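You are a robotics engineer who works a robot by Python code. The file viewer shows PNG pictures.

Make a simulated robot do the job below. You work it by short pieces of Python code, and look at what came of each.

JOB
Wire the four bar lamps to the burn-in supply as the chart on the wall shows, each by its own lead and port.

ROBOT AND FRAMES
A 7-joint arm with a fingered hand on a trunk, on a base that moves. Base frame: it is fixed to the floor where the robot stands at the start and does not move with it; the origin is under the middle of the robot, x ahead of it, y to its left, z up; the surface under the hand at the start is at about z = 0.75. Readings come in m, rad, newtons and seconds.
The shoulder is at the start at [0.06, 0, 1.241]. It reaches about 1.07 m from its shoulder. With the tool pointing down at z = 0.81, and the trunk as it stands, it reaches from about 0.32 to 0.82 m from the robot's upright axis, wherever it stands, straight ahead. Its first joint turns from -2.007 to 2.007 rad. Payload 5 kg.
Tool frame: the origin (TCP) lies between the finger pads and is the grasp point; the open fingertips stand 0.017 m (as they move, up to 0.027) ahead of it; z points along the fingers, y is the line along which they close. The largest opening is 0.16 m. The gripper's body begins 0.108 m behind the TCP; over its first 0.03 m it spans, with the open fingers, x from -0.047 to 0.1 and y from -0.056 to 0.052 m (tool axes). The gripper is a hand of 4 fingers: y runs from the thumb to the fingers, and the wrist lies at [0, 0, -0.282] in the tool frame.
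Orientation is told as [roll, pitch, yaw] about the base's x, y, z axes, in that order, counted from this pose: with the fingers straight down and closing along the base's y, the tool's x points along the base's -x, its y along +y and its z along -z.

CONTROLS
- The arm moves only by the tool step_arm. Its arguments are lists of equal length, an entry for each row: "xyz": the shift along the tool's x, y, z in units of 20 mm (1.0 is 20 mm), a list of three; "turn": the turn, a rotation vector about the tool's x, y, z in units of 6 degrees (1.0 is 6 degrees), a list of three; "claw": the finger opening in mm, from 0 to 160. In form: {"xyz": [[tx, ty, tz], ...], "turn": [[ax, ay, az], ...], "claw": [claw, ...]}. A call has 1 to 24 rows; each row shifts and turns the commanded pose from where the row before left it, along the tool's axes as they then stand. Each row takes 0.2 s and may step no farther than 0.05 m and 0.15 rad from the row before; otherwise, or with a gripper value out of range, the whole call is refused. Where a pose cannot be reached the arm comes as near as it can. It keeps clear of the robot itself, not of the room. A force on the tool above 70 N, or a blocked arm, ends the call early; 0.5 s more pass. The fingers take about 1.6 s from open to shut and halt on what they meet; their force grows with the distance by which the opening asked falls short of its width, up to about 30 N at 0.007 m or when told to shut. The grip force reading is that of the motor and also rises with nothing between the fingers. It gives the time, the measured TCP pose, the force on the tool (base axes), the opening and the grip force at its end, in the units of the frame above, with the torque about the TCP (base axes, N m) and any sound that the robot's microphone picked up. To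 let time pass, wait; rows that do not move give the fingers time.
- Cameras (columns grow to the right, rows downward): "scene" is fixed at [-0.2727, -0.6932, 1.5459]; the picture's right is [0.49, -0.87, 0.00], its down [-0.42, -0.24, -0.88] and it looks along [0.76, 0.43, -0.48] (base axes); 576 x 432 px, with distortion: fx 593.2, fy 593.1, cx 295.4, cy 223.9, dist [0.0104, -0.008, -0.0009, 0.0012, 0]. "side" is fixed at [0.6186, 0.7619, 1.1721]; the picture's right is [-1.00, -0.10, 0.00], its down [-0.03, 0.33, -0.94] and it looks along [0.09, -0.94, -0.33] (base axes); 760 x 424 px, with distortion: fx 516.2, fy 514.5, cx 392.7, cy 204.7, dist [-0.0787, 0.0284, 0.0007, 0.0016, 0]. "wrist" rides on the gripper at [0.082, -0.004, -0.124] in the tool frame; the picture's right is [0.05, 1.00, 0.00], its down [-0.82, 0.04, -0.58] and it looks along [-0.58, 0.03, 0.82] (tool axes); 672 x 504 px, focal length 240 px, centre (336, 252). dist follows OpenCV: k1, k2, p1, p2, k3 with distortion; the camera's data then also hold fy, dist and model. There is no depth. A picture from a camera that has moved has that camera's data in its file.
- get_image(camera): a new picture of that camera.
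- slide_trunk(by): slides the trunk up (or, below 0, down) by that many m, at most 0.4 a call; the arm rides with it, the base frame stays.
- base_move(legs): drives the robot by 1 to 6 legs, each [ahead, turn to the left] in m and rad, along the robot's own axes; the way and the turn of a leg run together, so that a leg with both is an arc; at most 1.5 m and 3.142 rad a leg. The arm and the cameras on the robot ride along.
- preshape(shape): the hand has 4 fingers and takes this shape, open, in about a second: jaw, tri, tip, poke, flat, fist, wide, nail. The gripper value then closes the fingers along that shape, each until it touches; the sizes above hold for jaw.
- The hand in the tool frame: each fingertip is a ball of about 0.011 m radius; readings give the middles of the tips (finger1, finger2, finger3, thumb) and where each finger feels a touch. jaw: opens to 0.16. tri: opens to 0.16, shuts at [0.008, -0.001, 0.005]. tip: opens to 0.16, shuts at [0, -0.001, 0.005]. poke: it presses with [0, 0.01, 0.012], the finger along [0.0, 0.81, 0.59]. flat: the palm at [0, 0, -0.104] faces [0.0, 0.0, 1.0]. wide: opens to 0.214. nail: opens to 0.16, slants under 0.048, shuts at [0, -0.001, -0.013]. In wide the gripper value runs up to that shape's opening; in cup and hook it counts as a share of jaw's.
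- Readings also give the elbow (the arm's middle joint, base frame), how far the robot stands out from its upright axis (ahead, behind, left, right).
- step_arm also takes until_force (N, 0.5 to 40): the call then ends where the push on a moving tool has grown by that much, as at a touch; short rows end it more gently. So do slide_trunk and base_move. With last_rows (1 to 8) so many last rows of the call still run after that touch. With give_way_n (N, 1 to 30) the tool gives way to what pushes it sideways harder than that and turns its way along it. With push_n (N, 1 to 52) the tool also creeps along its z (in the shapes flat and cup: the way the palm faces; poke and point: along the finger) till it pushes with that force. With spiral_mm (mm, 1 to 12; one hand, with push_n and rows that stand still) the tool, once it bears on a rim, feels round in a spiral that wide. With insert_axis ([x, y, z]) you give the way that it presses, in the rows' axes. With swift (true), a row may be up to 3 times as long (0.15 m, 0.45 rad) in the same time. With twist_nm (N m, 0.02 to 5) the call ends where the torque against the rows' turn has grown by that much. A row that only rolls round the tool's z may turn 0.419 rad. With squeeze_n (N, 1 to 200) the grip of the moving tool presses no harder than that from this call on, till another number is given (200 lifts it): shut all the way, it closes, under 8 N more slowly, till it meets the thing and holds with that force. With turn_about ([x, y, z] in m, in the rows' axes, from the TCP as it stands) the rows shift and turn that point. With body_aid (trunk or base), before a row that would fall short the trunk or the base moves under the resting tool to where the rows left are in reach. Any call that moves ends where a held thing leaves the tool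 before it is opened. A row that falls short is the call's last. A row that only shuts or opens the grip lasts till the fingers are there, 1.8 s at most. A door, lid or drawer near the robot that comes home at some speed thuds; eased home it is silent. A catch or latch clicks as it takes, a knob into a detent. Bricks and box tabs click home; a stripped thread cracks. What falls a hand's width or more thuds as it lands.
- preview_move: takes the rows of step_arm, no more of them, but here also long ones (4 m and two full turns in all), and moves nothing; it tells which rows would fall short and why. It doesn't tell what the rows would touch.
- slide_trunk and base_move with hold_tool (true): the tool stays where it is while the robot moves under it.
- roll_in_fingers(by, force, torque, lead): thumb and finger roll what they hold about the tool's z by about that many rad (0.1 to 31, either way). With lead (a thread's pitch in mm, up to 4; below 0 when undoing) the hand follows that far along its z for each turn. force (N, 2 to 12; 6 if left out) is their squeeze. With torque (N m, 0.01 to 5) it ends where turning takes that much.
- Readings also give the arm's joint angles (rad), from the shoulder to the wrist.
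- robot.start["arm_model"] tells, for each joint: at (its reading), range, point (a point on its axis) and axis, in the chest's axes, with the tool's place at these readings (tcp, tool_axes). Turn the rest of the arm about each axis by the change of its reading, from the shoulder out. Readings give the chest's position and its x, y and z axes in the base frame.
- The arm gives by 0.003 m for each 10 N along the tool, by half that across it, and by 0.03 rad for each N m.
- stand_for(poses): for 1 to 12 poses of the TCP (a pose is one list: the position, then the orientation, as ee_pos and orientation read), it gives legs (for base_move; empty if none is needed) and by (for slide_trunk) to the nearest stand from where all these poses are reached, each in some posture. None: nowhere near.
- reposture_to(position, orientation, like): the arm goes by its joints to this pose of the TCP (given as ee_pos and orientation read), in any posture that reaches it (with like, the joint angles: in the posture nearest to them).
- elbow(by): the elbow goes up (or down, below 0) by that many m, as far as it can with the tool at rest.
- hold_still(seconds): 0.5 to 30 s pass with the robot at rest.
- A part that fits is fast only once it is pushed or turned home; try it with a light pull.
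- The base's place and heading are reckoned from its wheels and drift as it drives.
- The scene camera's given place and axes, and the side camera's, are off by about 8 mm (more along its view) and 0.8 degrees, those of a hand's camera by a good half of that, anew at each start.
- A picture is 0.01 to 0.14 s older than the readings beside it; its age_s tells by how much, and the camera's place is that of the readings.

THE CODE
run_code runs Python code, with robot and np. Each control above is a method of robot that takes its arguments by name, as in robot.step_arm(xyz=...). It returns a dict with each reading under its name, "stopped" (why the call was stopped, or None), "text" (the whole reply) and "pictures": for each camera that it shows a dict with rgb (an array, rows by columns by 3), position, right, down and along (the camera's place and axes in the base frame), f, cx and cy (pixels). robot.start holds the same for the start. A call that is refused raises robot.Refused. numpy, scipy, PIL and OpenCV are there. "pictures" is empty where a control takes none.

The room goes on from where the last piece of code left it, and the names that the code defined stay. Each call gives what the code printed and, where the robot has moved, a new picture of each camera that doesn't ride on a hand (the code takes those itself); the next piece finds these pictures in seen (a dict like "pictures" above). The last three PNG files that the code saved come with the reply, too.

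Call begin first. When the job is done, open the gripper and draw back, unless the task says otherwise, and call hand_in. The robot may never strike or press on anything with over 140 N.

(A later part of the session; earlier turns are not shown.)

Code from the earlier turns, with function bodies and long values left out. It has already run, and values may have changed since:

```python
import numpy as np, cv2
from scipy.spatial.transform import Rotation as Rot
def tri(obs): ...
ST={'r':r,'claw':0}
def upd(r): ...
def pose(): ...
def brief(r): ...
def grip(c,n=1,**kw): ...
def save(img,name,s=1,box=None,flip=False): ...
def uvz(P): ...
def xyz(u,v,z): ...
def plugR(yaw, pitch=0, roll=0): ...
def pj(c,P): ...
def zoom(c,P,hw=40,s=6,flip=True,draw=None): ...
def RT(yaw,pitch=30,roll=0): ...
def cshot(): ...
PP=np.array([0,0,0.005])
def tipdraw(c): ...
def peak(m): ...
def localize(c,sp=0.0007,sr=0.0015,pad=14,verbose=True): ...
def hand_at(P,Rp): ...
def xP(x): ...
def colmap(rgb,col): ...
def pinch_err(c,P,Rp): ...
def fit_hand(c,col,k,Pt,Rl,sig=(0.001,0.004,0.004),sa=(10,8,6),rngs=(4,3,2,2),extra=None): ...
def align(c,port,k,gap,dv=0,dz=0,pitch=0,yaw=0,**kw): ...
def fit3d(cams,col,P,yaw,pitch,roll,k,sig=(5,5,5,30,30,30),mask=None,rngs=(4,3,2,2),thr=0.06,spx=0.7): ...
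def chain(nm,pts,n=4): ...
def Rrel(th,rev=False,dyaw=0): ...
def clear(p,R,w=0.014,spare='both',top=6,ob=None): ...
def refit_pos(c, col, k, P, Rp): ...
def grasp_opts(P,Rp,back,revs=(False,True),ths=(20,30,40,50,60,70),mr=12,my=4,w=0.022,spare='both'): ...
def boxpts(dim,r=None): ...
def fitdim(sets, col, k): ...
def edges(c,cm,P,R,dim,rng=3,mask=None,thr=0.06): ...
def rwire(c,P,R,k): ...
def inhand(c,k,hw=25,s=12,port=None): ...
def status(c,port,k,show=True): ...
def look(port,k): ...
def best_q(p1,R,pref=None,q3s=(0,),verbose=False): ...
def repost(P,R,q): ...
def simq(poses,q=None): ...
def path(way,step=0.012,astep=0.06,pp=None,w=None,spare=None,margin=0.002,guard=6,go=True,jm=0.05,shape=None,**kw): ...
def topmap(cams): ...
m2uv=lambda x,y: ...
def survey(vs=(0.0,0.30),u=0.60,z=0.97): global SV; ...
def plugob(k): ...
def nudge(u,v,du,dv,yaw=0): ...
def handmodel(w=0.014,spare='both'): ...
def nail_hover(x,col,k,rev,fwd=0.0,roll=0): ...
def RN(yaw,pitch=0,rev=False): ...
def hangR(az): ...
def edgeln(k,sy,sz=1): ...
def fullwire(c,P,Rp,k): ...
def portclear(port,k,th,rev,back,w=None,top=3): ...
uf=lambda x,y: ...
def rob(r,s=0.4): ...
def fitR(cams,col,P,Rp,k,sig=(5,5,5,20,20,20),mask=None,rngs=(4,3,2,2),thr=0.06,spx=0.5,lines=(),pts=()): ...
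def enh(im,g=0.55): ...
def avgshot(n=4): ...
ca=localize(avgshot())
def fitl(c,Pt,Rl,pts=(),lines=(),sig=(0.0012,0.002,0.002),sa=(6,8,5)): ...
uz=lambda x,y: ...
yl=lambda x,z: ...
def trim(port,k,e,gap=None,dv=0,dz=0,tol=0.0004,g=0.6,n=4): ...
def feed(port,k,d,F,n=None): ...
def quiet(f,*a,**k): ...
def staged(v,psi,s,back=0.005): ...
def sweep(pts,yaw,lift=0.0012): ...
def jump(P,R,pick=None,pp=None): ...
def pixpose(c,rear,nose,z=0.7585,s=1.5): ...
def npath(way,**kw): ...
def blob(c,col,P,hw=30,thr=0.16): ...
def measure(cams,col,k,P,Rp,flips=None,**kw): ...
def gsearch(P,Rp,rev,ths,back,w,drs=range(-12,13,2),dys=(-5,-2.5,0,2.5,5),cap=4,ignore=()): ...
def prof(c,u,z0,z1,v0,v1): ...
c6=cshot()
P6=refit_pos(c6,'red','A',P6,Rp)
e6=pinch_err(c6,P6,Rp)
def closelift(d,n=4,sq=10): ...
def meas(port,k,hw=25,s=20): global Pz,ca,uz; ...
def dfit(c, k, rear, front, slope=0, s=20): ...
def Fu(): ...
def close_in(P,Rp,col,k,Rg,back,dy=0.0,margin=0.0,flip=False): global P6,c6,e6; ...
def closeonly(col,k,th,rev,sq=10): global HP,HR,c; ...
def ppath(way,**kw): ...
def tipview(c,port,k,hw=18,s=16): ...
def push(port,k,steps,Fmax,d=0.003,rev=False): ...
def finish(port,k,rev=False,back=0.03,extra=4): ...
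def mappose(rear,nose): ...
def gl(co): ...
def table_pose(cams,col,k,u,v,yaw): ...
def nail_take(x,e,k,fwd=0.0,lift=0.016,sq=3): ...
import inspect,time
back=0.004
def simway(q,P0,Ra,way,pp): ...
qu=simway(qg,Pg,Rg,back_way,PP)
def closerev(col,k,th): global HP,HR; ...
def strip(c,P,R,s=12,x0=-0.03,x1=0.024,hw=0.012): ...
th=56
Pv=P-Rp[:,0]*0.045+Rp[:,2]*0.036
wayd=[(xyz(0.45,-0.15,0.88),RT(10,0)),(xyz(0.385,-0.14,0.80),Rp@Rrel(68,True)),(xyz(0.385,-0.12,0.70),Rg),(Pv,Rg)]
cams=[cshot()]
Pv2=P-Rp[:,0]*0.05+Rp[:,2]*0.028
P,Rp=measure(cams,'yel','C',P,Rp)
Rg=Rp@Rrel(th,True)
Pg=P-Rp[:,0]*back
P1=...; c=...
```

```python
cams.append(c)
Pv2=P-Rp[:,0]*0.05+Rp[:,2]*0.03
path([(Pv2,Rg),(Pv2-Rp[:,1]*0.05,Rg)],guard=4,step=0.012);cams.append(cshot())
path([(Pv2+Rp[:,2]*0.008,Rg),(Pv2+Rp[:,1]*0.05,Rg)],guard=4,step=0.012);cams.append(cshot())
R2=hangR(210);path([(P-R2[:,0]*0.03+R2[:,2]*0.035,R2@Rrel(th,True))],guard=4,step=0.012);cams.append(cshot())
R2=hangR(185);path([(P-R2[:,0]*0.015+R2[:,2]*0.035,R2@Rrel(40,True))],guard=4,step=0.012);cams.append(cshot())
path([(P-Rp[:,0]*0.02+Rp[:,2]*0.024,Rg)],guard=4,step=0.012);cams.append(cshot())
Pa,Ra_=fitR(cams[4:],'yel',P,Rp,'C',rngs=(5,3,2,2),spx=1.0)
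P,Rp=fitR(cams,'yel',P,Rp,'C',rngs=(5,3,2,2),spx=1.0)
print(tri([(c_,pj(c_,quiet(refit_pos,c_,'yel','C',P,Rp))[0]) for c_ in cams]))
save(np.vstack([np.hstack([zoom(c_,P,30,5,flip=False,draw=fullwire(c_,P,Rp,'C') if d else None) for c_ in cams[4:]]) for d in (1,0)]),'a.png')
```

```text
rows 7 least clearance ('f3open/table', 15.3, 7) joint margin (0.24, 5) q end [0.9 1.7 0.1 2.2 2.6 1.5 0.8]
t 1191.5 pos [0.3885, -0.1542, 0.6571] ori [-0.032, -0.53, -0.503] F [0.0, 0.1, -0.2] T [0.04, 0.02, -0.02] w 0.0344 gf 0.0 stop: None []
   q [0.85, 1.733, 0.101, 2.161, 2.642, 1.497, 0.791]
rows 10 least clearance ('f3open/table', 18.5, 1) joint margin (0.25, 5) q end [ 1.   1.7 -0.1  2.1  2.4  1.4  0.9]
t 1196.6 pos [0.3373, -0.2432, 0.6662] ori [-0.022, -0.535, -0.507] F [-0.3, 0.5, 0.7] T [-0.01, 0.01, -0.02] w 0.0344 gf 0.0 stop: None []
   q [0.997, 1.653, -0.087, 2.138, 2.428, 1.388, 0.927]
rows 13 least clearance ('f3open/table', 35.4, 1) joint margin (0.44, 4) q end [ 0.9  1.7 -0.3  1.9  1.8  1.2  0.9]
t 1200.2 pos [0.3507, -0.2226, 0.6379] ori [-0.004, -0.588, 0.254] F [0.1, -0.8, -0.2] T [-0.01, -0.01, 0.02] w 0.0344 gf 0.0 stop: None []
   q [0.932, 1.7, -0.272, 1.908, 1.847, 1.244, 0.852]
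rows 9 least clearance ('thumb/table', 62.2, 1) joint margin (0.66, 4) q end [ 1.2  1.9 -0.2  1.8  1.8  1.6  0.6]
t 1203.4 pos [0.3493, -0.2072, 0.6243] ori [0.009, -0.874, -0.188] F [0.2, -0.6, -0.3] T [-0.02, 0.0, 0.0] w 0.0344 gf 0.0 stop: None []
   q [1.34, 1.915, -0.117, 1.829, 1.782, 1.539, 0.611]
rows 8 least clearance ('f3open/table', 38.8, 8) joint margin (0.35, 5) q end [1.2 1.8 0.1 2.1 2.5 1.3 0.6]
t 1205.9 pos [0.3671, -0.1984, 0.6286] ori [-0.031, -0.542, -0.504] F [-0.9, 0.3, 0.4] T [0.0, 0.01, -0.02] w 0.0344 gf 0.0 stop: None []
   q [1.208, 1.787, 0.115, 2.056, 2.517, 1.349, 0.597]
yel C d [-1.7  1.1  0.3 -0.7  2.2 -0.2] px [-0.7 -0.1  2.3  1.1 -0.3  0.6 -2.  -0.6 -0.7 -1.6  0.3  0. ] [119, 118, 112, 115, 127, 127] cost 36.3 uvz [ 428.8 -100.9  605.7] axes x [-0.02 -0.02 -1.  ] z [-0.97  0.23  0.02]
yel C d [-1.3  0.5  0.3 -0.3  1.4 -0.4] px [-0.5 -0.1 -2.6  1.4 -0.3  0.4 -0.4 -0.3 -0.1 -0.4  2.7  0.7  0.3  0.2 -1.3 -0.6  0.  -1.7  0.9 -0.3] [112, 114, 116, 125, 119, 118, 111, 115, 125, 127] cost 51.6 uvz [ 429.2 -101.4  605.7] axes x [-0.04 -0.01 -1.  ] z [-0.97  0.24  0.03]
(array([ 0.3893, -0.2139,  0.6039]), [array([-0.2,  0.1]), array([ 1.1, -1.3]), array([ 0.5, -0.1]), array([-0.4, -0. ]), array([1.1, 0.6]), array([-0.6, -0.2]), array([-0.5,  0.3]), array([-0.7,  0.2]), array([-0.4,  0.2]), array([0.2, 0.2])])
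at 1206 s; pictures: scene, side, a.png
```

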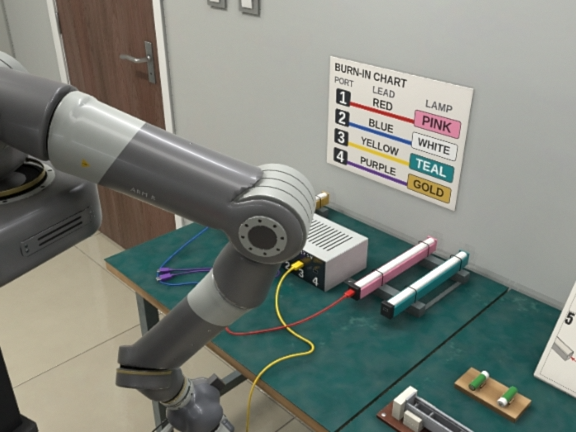

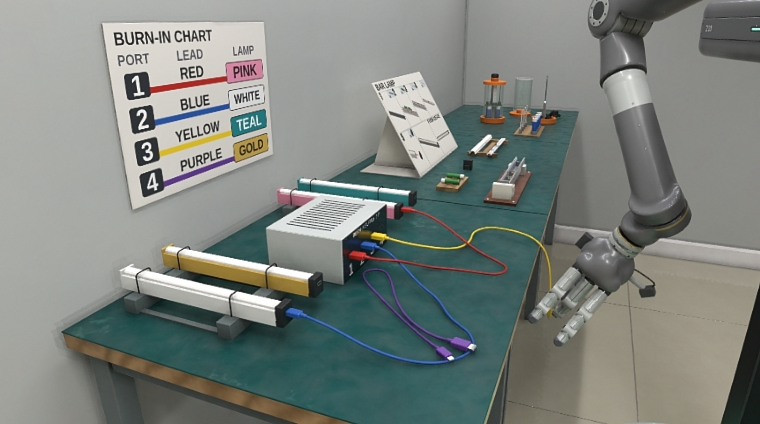

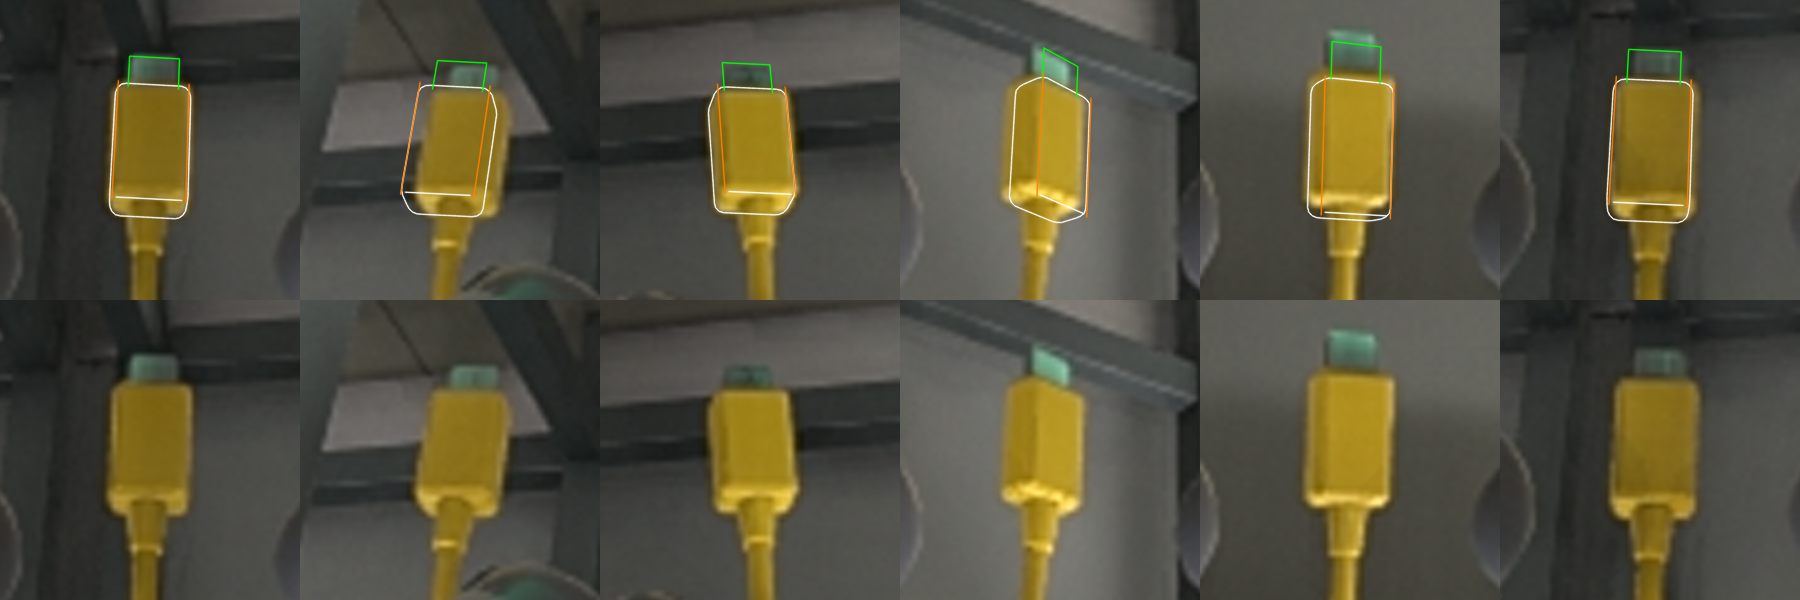

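```python
def tripos(cams,col,k,P,Rp):
    P1,res=tri([(c_,pj(c_,quiet(refit_pos,c_,col,k,P,Rp))[0]) for c_ in cams]);print('tri',(uvz(P1)*1000).round(1),'rms',np.sqrt((np.array(res)**2).mean()).round(2));return P1
P=tripos(cams,'yel','C',P,Rp)
Rg=Rp@Rrel(th,True);HRn=Rrel(th,True).T
wayY=[((0.41,-0.11,0.66),-180,-80),((0.395,-0.13,0.76),-170,-65),((0.43,-0.17,0.83),-150,-45),((0.51,-0.22,0.86),-100,-35),((0.60,-0.22,0.86),-45,-30),((0.67,-0.18,0.85),0,-25),((0.73,-0.175,0.80),0,0)]
p,R=pose()
simway(np.array(ST['r']['joint angles']),p+R@PP,R,[(P,Rg)]+[(xyz(*w[0]),plugR(w[1],w[2])@HRn.T) for w in wayY],PP)
r=grip(26,1)
close_in(P,Rp,'yel','C',Rg,back)
```

```text
tri [ 432.5 -101.3  603.9] rms 0.57
   [1.21 1.82 0.13 1.96 2.52 1.27 0.63] (0.34, 5)
   [1.19 1.58 0.07 2.13 2.53 1.   0.65] (0.33, 5)
   [1.02 1.19 0.03 2.31 2.79 0.54 0.72] (0.08, 5)
   [ 0.6   0.98 -0.17  2.18  3.01 -0.12  0.81] (-0.15, 5)
   [ 0.28  1.   -0.4   2.1   2.63 -0.08  0.49] (-0.12, 5)
   [-0.01  1.22 -0.74  2.12  2.27  0.62 -0.16] (0.27, 5)
   [ 0.03  1.36 -0.82  1.99  2.02  1.17 -0.88] (0.45, 4)
   [ 0.11  1.63 -0.67  1.81  2.46  1.55 -1.3 ] (0.4, 5)
rows 3 least clearance ('f3open/table', 31.4, 3) joint margin (0.35, 5) q end [1.2 1.8 0.1 2.  2.5 1.3 0.6]
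t 1208.7 pos [0.3804, -0.211, 0.6235] ori [-0.021, -0.558, -0.5] F [0.5, 0.0, -0.2] T [0.03, -0.02, 0.0] w 0.0273 gf 0.1 stop: None []
   q [1.211, 1.787, 0.126, 2.011, 2.513, 1.299, 0.623]
shift [-0.87 -0.21] 137
pinch err [-16.    2.5   6.8]
shift [0.9  0.28] 148
pinch err [-4.2  0.3 -0.1]
t 1211.0 pos [0.388, -0.2118, 0.6117] ori [-0.021, -0.558, -0.5] F [-0.5, 0.6, 0.5] T [-0.02, -0.03, -0.02] w 0.0273 gf 0.0 stop: None ['mean force: [-0.07, 0.09, 0.34]']
at 1211 s; pictures: scene, side, a.png
```

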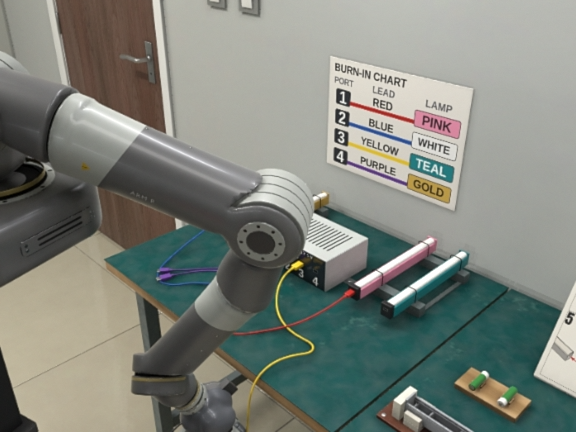

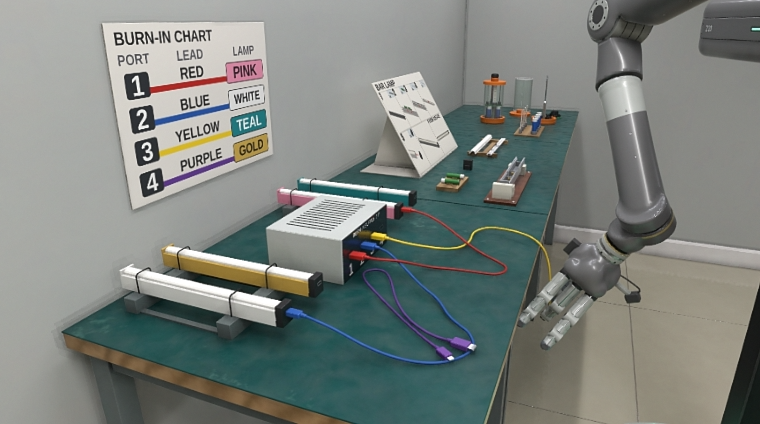

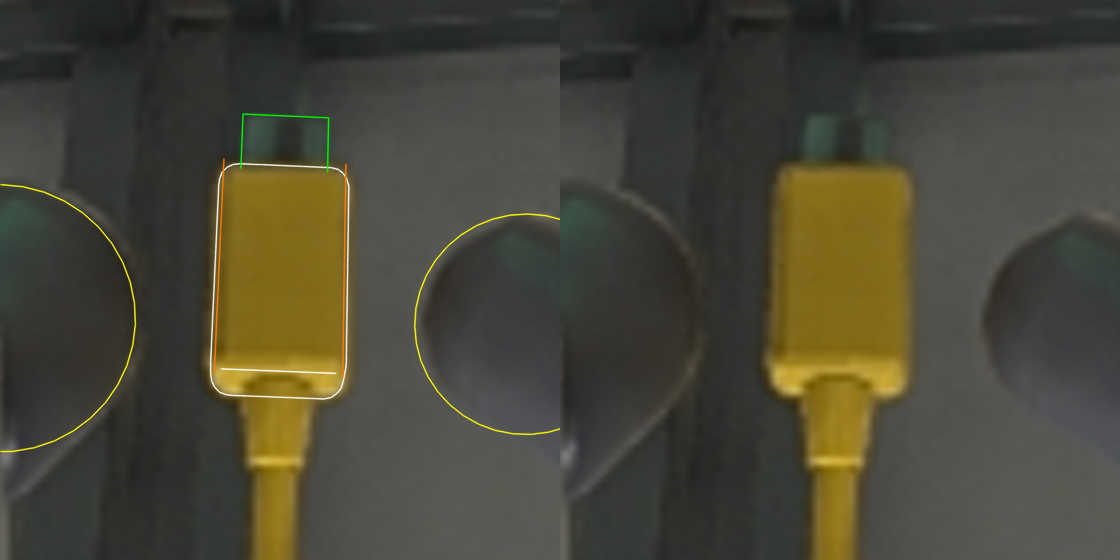

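```python
closeonly('yel','C',th,True)
HRn=Rrel(th,True).T;HPn=PP-HRn@np.array([e6[0],0,e6[2]]);HR=HRn.copy();HP=HPn.copy()
save(np.hstack([strip(c6,P6,Rp,s=18),strip(c,c['tcp']+c['R']@HP,c['R']@HR,s=18)]),'a.png')
tail=[((0.60,-0.22,0.86),-45,-30),((0.67,-0.18,0.85),0,-25)]
for way in ([((0.40,-0.11,0.65),-170,-75),((0.375,-0.14,0.75),-155,-55),((0.42,-0.19,0.84),-135,-40),((0.51,-0.22,0.86),-95,-35)],
            [((0.40,-0.11,0.65),-160,-78),((0.38,-0.14,0.75),-140,-62),((0.42,-0.19,0.84),-120,-42),((0.51,-0.22,0.86),-85,-32)],
            [((0.40,-0.11,0.65),-160,-78),((0.38,-0.15,0.75),-130,-60),((0.42,-0.20,0.84),-110,-38),((0.51,-0.23,0.86),-80,-30)]):
    ppath(way+tail,step=0.02,astep=0.1,go=False)
```

```text
t 1212.7 pos [0.388, -0.2118, 0.6116] ori [-0.021, -0.558, -0.5] F [-0.6, 0.9, 0.1] T [0.01, 0.01, 0.01] w 0.0108 gf 10.2 stop: None ['mean force: [-0.17, 0.31, -0.05]', 'touch: [-, [0.0, 0.0057, 0.0046], -, [-0.0001, -0.0062, 0.0038]]']
hand fit d [-1.5  0.8  1.5  1.4 -5.7  2.9] 79 med 0.1
rel [-1.5  5.7 -2.9] [-2.9 -0.7 -1.3]
rows 42 least clearance ('f3open/table', 34.0, 1) joint margin (-0.06, 5) q end [ 0.   1.3 -0.8  2.   2.   1.2 -0.9]
rows 41 least clearance ('f3open/table', 35.7, 1) joint margin (0.24, 5) q end [-0.   1.4 -0.9  2.   2.   1.2 -0.9]
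rows 41 least clearance ('f3open/table', 35.7, 1) joint margin (0.25, 5) q end [ 0.   1.4 -0.9  2.   2.   1.2 -0.9]
at 1213 s; pictures: scene, side, a.png
```

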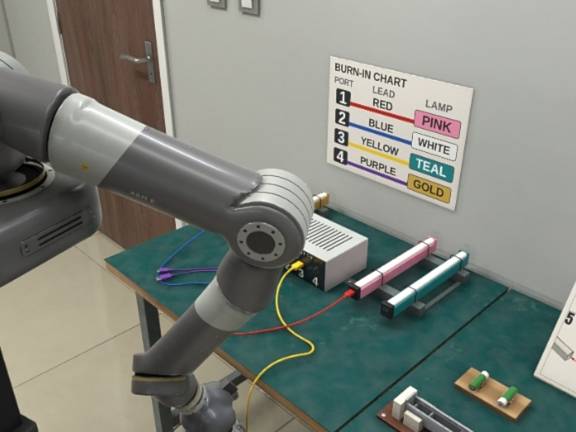

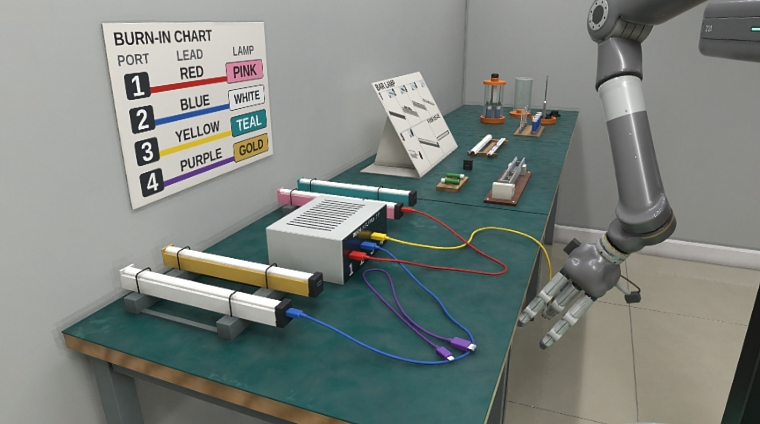

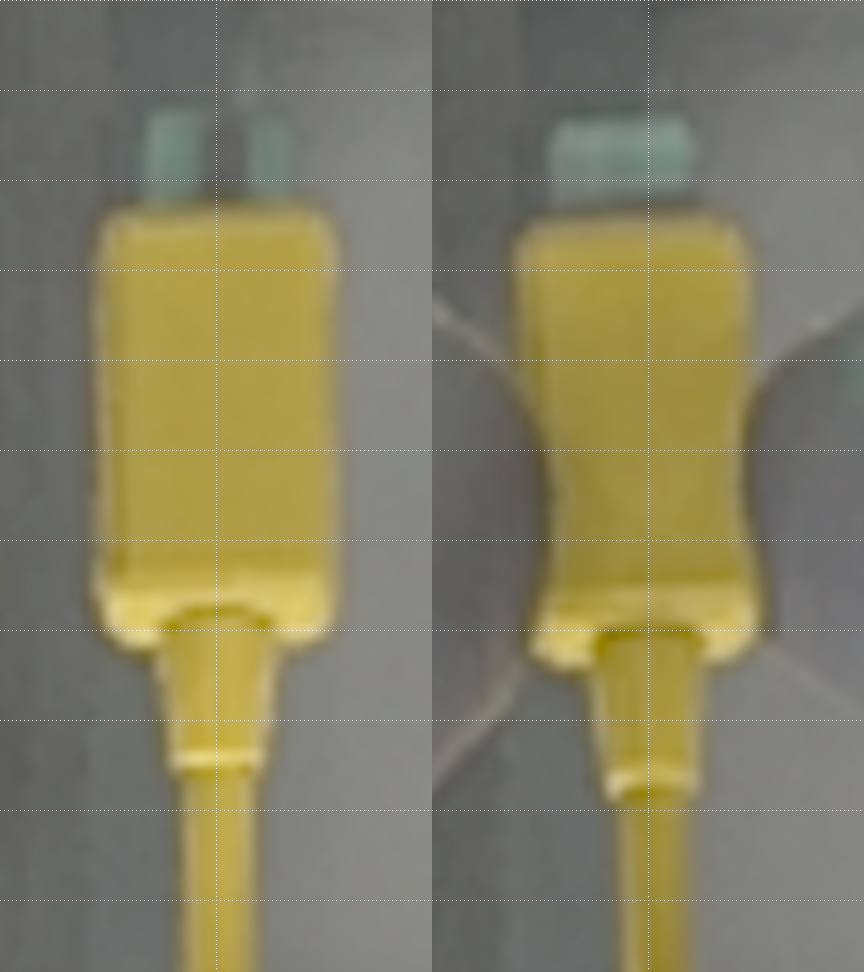

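```python
way=[((0.40,-0.11,0.65),-160,-78),((0.38,-0.14,0.75),-140,-62),((0.42,-0.19,0.84),-120,-42),((0.51,-0.22,0.86),-85,-32)]
ppath(way,step=0.02,astep=0.1,guard=0)
c=cshot();save(np.hstack([strip(c6,P6,Rp,s=18),strip(c,c['tcp']+c['R']@HP,c['R']@HR,s=18)]),'a.png')
ppath(tail,step=0.02,astep=0.1,go=False)
```

```text
rows 26 least clearance ('f3open/table', 35.7, 1) joint margin (0.24, 5) q end [ 0.1  1.1 -0.6  2.2  2.5  0.2  0.4]
t 1219.4 pos [0.432, -0.3414, 0.8678] ori [0.005, 0.422, 1.384] F [0.1, -0.4, -0.2] T [0.02, 0.0, 0.01] w 0.0107 gf 10.1 stop: None ['touch: [-, [-0.0002, 0.0061, 0.005], -, [0.0, -0.0072, 0.0038]]']
   q [0.024, 1.096, -0.614, 2.194, 2.297, 0.197, 0.606]
rows 15 least clearance ('f3in/rig', 40.0, 14) joint margin (0.37, 4) q end [-0.1  1.5 -0.9  2.   2.   1.3 -0.8]
at 1220 s; pictures: scene, side, a.png
```

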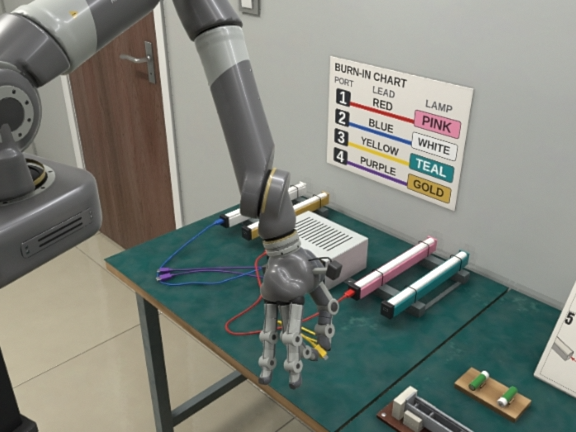

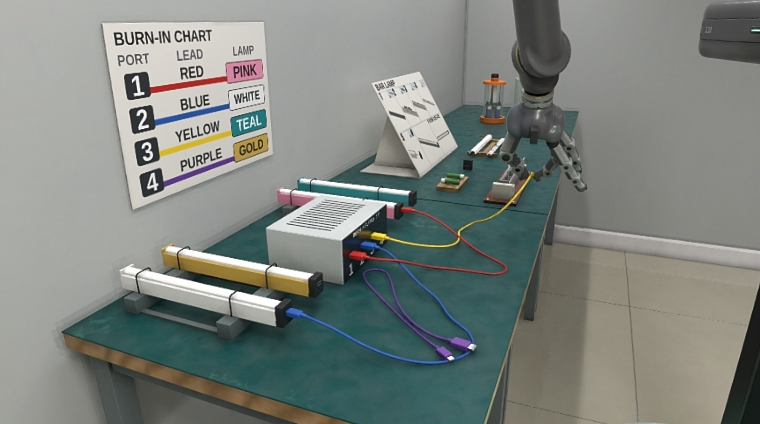

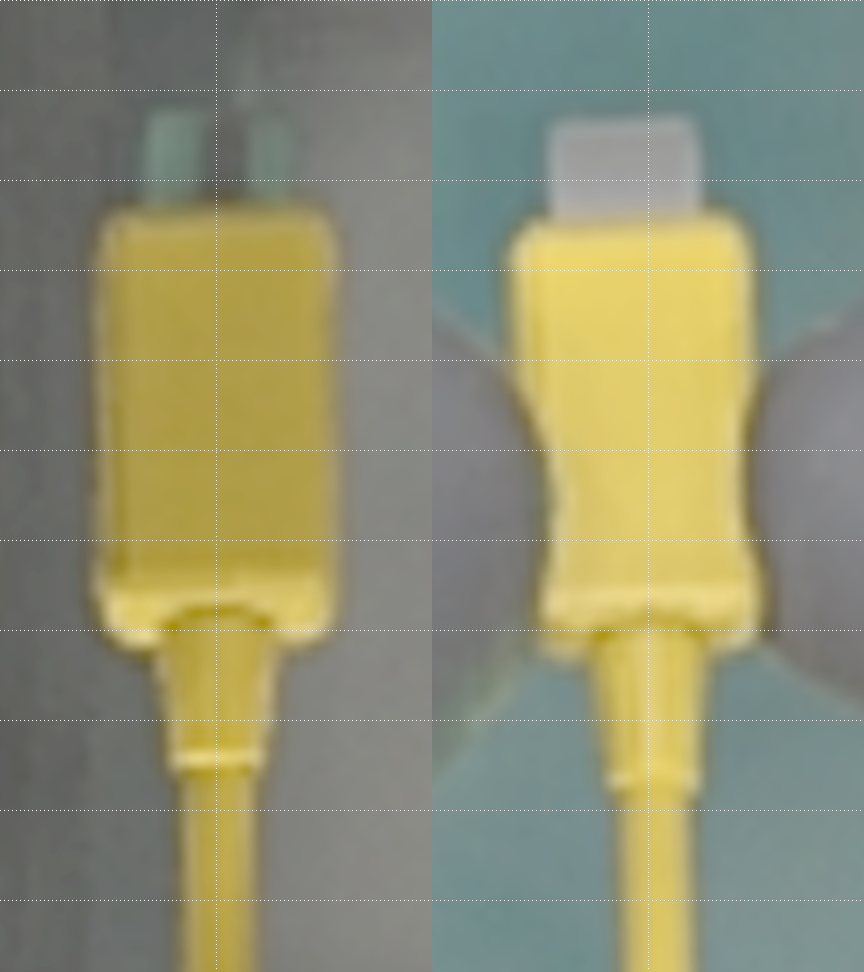

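```python
HR=HRn@Rot.from_euler('zy',[2.5,-2],degrees=True).as_matrix();HP=HPn+HRn@np.array([-0.0009,0.0005,0.0])
ppath([((0.60,-0.20,0.86),-45,-30),((0.67,-0.175,0.85),0,-25)],step=0.02,astep=0.1,guard=0)
r=upd(robot.slide_trunk(by=-0.14,hold_tool=True));brief(r);print(r['joint angles'],r['elbow'])
ppath([((0.70,-0.1753,0.82),0,-8),((0.715,-0.1753,0.80),0,0)],step=0.012,astep=0.06,guard=4)
r=grip(0,3,squeeze_n=20);brief(r)
meas('teal','C',50,10)
save(np.hstack([strip(c6,P6,Rp,s=18),strip(ca,ca['tcp']+ca['R']@HP,ca['R']@HR,s=18)]),'b.png')
```

```text
rows 15 least clearance ('f3in/rig', 46.2, 15) joint margin (0.37, 4) q end [-0.1  1.4 -0.9  2.   2.   1.2 -0.7]
t 1223.3 pos [0.5932, -0.3496, 0.8563] ori [0.018, 0.512, 2.83] F [-0.5, -0.2, 0.2] T [-0.05, -0.04, 0.03] w 0.0107 gf 9.6 stop: None ['touch: [-, [-0.0003, 0.0058, 0.0047], -, [-0.0003, -0.0074, 0.0043]]']
   q [-0.072, 1.417, -0.901, 2.005, 2.021, 1.183, -0.74]
t 1225.7 pos [0.5932, -0.3494, 0.8558] ori [0.018, 0.512, 2.828] F [-0.5, 0.3, 0.6] T [0.0, 0.01, -0.02] w 0.0107 gf 10.1 stop: None ['touch: [-, [0.0, 0.0061, 0.0049], -, [-0.0006, -0.007, 0.0035]]']
[-0.155, 1.127, -1.089, 2.143, 1.712, 1.161, -0.614] [0.5035, 0.0199, 1.3243]
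rows 8 least clearance ('f3in/table', 14.8, 8) joint margin (0.39, 4) q end [-0.   1.4 -0.9  2.1  2.3  1.6 -1.2]
t 1228.8 pos [0.6348, -0.361, 0.8017] ori [-0.002, 0.937, 2.826] F [0.3, 0.1, -0.1] T [0.02, -0.02, 0.02] w 0.0107 gf 10.2 stop: None ['touch: [-, [-0.0003, 0.0057, 0.0056], -, [0.0001, -0.0071, 0.0037]]']
   q [-0.031, 1.36, -0.859, 2.128, 2.274, 1.566, -1.161]
t 1229.5 pos [0.6349, -0.3608, 0.8021] ori [-0.002, 0.939, 2.828] F [-0.2, -0.1, 0.3] T [0.02, 0.01, 0.0] w 0.0101 gf 20.0 stop: None ['mean force: [0.25, 0.47, 0.1]', 'touch: [-, [0.0003, 0.0065, 0.0061], -, [-0.0002, -0.0074, 0.0036]]']
loc ['d3', 'd4', 'p4', 'teal'] shift uvz [ 0.43 -0.08  1.06] rms px 0.21
tip-port mm [-23.43  -0.36   5.09] yaw,pitch(down+),roll [0.5 0.2 0.2]
at 1231 s; pictures: scene, side, a.png, b.png
```

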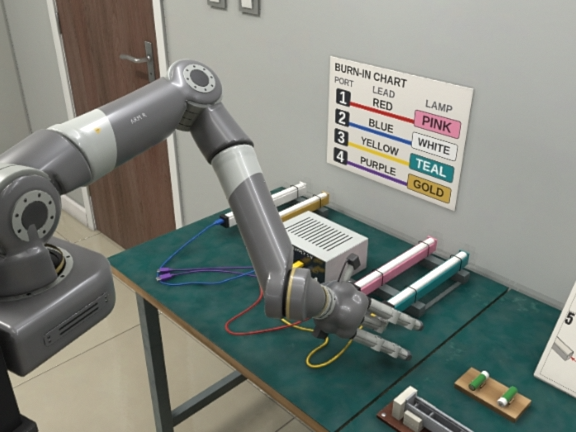

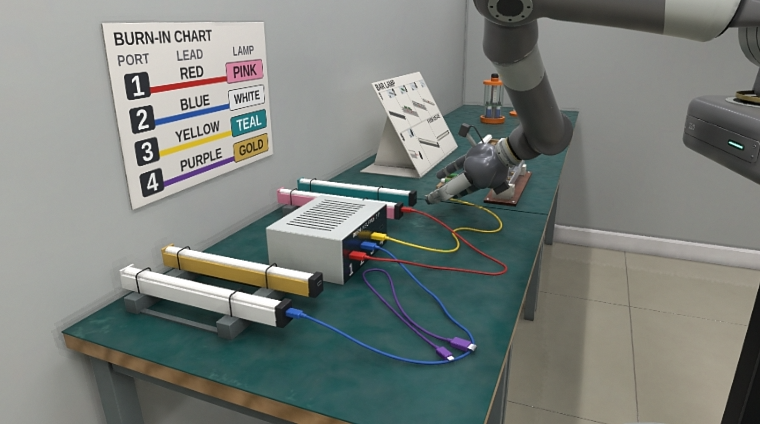

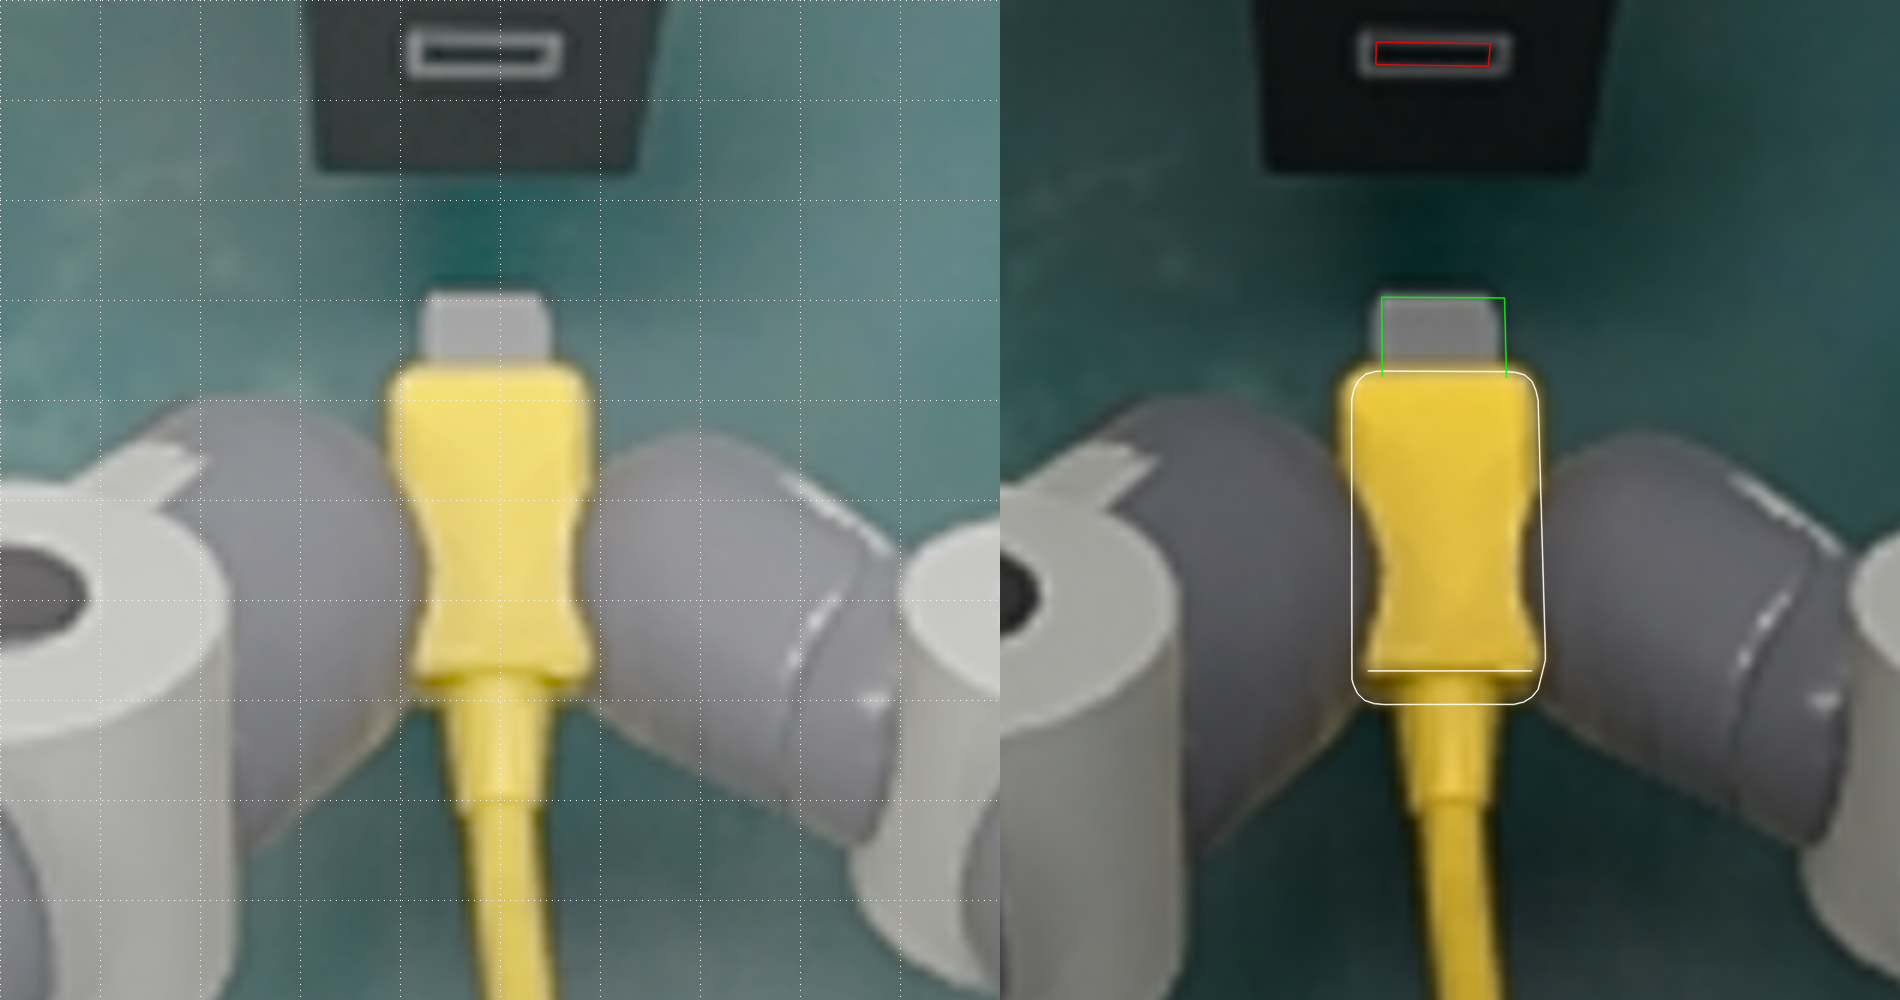

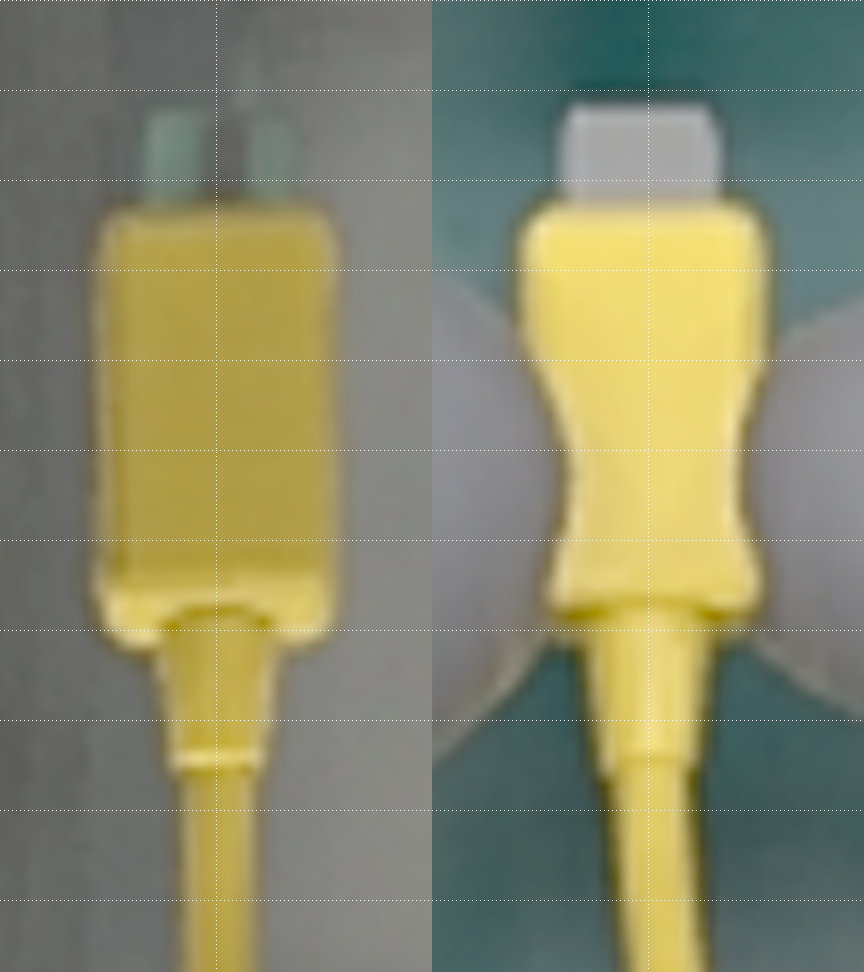

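```python
HP=HP+HR@np.array([0.0001,0.0002,0]);HR=HR@Rot.from_euler('z',0.6,degrees=True).as_matrix()
c=localize(cshot())
r=align(c,'teal','C',0.009,until_force=3,pad=2)
c,e=look('teal','C')
c,e=trim('teal','C',e,gap=0.002,tol=0.0003,n=6)
p,R=pose();print(clear(p,R,0.010,'both'))
save(tipview(c,'teal','C',24,18),'a.png')
```

```text
loc ['d3', 'd4', 'p4', 'teal'] shift uvz [ 0.43 -0.08  1.06] rms px 0.22
tip-port mm [-23.33   0.01   5.1 ] yaw,pitch(down+),roll [1.1 0.2 0.2]
t 1232.8 pos [0.6486, -0.3637, 0.7981] ori [0.002, 0.943, 2.811] F [0.6, 0.1, -0.5] T [0.0, -0.02, 0.01] w 0.0101 gf 20.2 stop: None ['mean force: [-0.07, 0.31, -0.37]', 'touch: [-, [-0.0002, 0.0056, 0.0053], -, [0.0007, -0.0068, 0.0038]]']
loc ['d4', 'p4', 'teal'] shift uvz [0.42 0.22 0.03] rms px 0.23
tip-port mm [-9.53 -0.16  0.14] yaw,pitch(down+),roll [-0.2 -0.  -0.1]
   F uvz [-0.2  0.2 -0.2] ['touch: [-, [-0.0001, 0.0057, 0.0046], -, [0.0, -0.0073, 0.0036]]'] 0.0101 19.6
tip-port mm [-5.42  0.51  0.87] yaw,pitch(down+),roll [-0.1  0.  -0.1]
tip-port mm [-4.09  0.14  0.16] yaw,pitch(down+),roll [-0.1 -0.1 -0. ]
tip-port mm [-2.38  1.28 -1.13] yaw,pitch(down+),roll [-0.2 -0.  -0.1]
tip-port mm [-1.68 -1.67 -0.5 ] yaw,pitch(down+),roll [-0.1 -0.1 -0. ]
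tip-port mm [-1.52  0.82 -1.35] yaw,pitch(down+),roll [-0.2 -0.1 -0.1]
tip-port mm [-1.68 -1.52  0.1 ] yaw,pitch(down+),roll [-0.2  0.1 -0. ]
loc ['d4', 'p4'] shift uvz [0.65 0.59 0.42] rms px 0.23
tip-port mm [-1.66 -1.5   0.1 ] yaw,pitch(down+),roll [-0.2  0.1 -0. ]
   F uvz [-0.3 -0.2 -0.2] ['touch: [-, [0.0002, 0.0061, 0.0055], -, [-0.0005, -0.0063, 0.0044]]'] 0.0101 19.9
[('tnail/teal_cap', 8.5), ('tnail/teal', 8.8), ('f3in/table', 9.6), ('fnail/teal_cap', 10.8), ('thumb/teal_cap', 11.0), ('fnail/teal', 11.0)]
at 1243 s; pictures: scene, side, a.png
```

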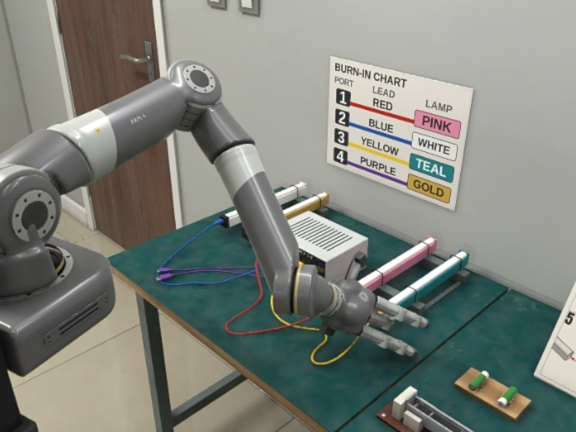

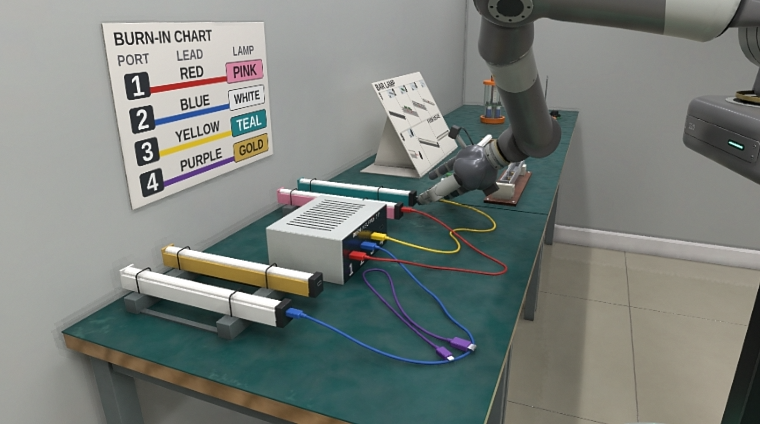

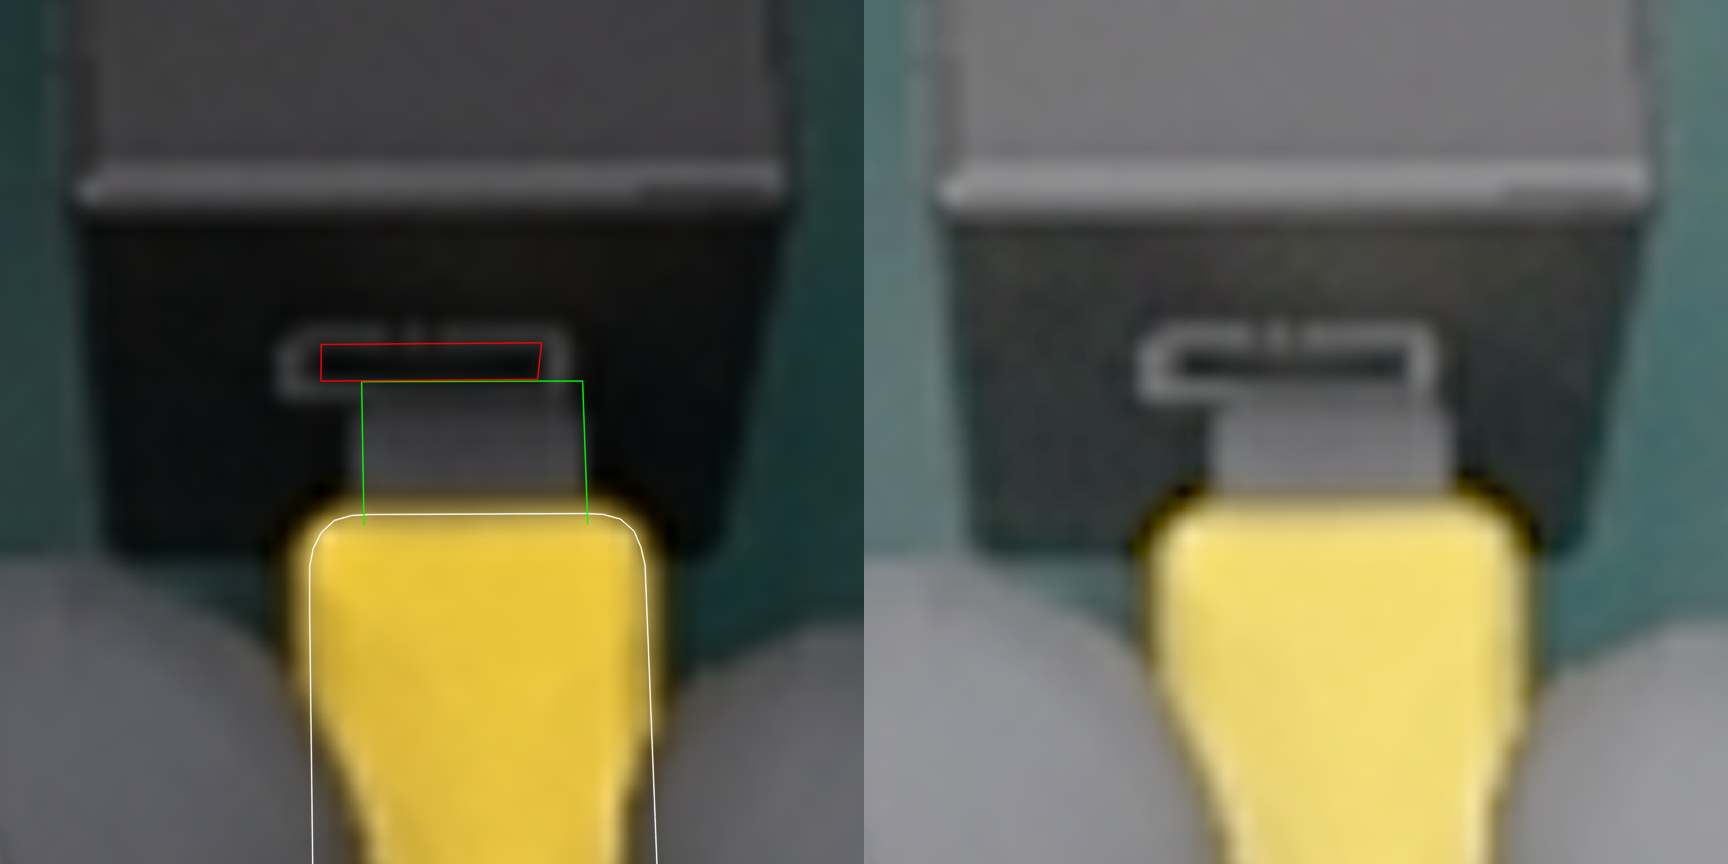

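```python
c,e=trim('teal','C',e,gap=None,tol=0.0004,g=0.3,n=8)
save(tipview(c,'teal','C',24,18),'a.png')
```

```text
tip-port mm [-2.17 -0.29 -0.65] yaw,pitch(down+),roll [-0.1  0.  -0. ]
tip-port mm [-2.63  0.27  0.39] yaw,pitch(down+),roll [-0.1  0.   0. ]
loc ['d4', 'p4'] shift uvz [0.52 0.61 0.7 ] rms px 0.19
tip-port mm [-2.63  0.28  0.36] yaw,pitch(down+),roll [-0.1  0.   0. ]
   F uvz [0.3 0.2 0.3] ['touch: [-, [-0.0001, 0.0055, 0.0052], -, [-0.0003, -0.0069, 0.0045]]'] 0.0101 19.5
at 1246 s; pictures: scene, side, a.png
```

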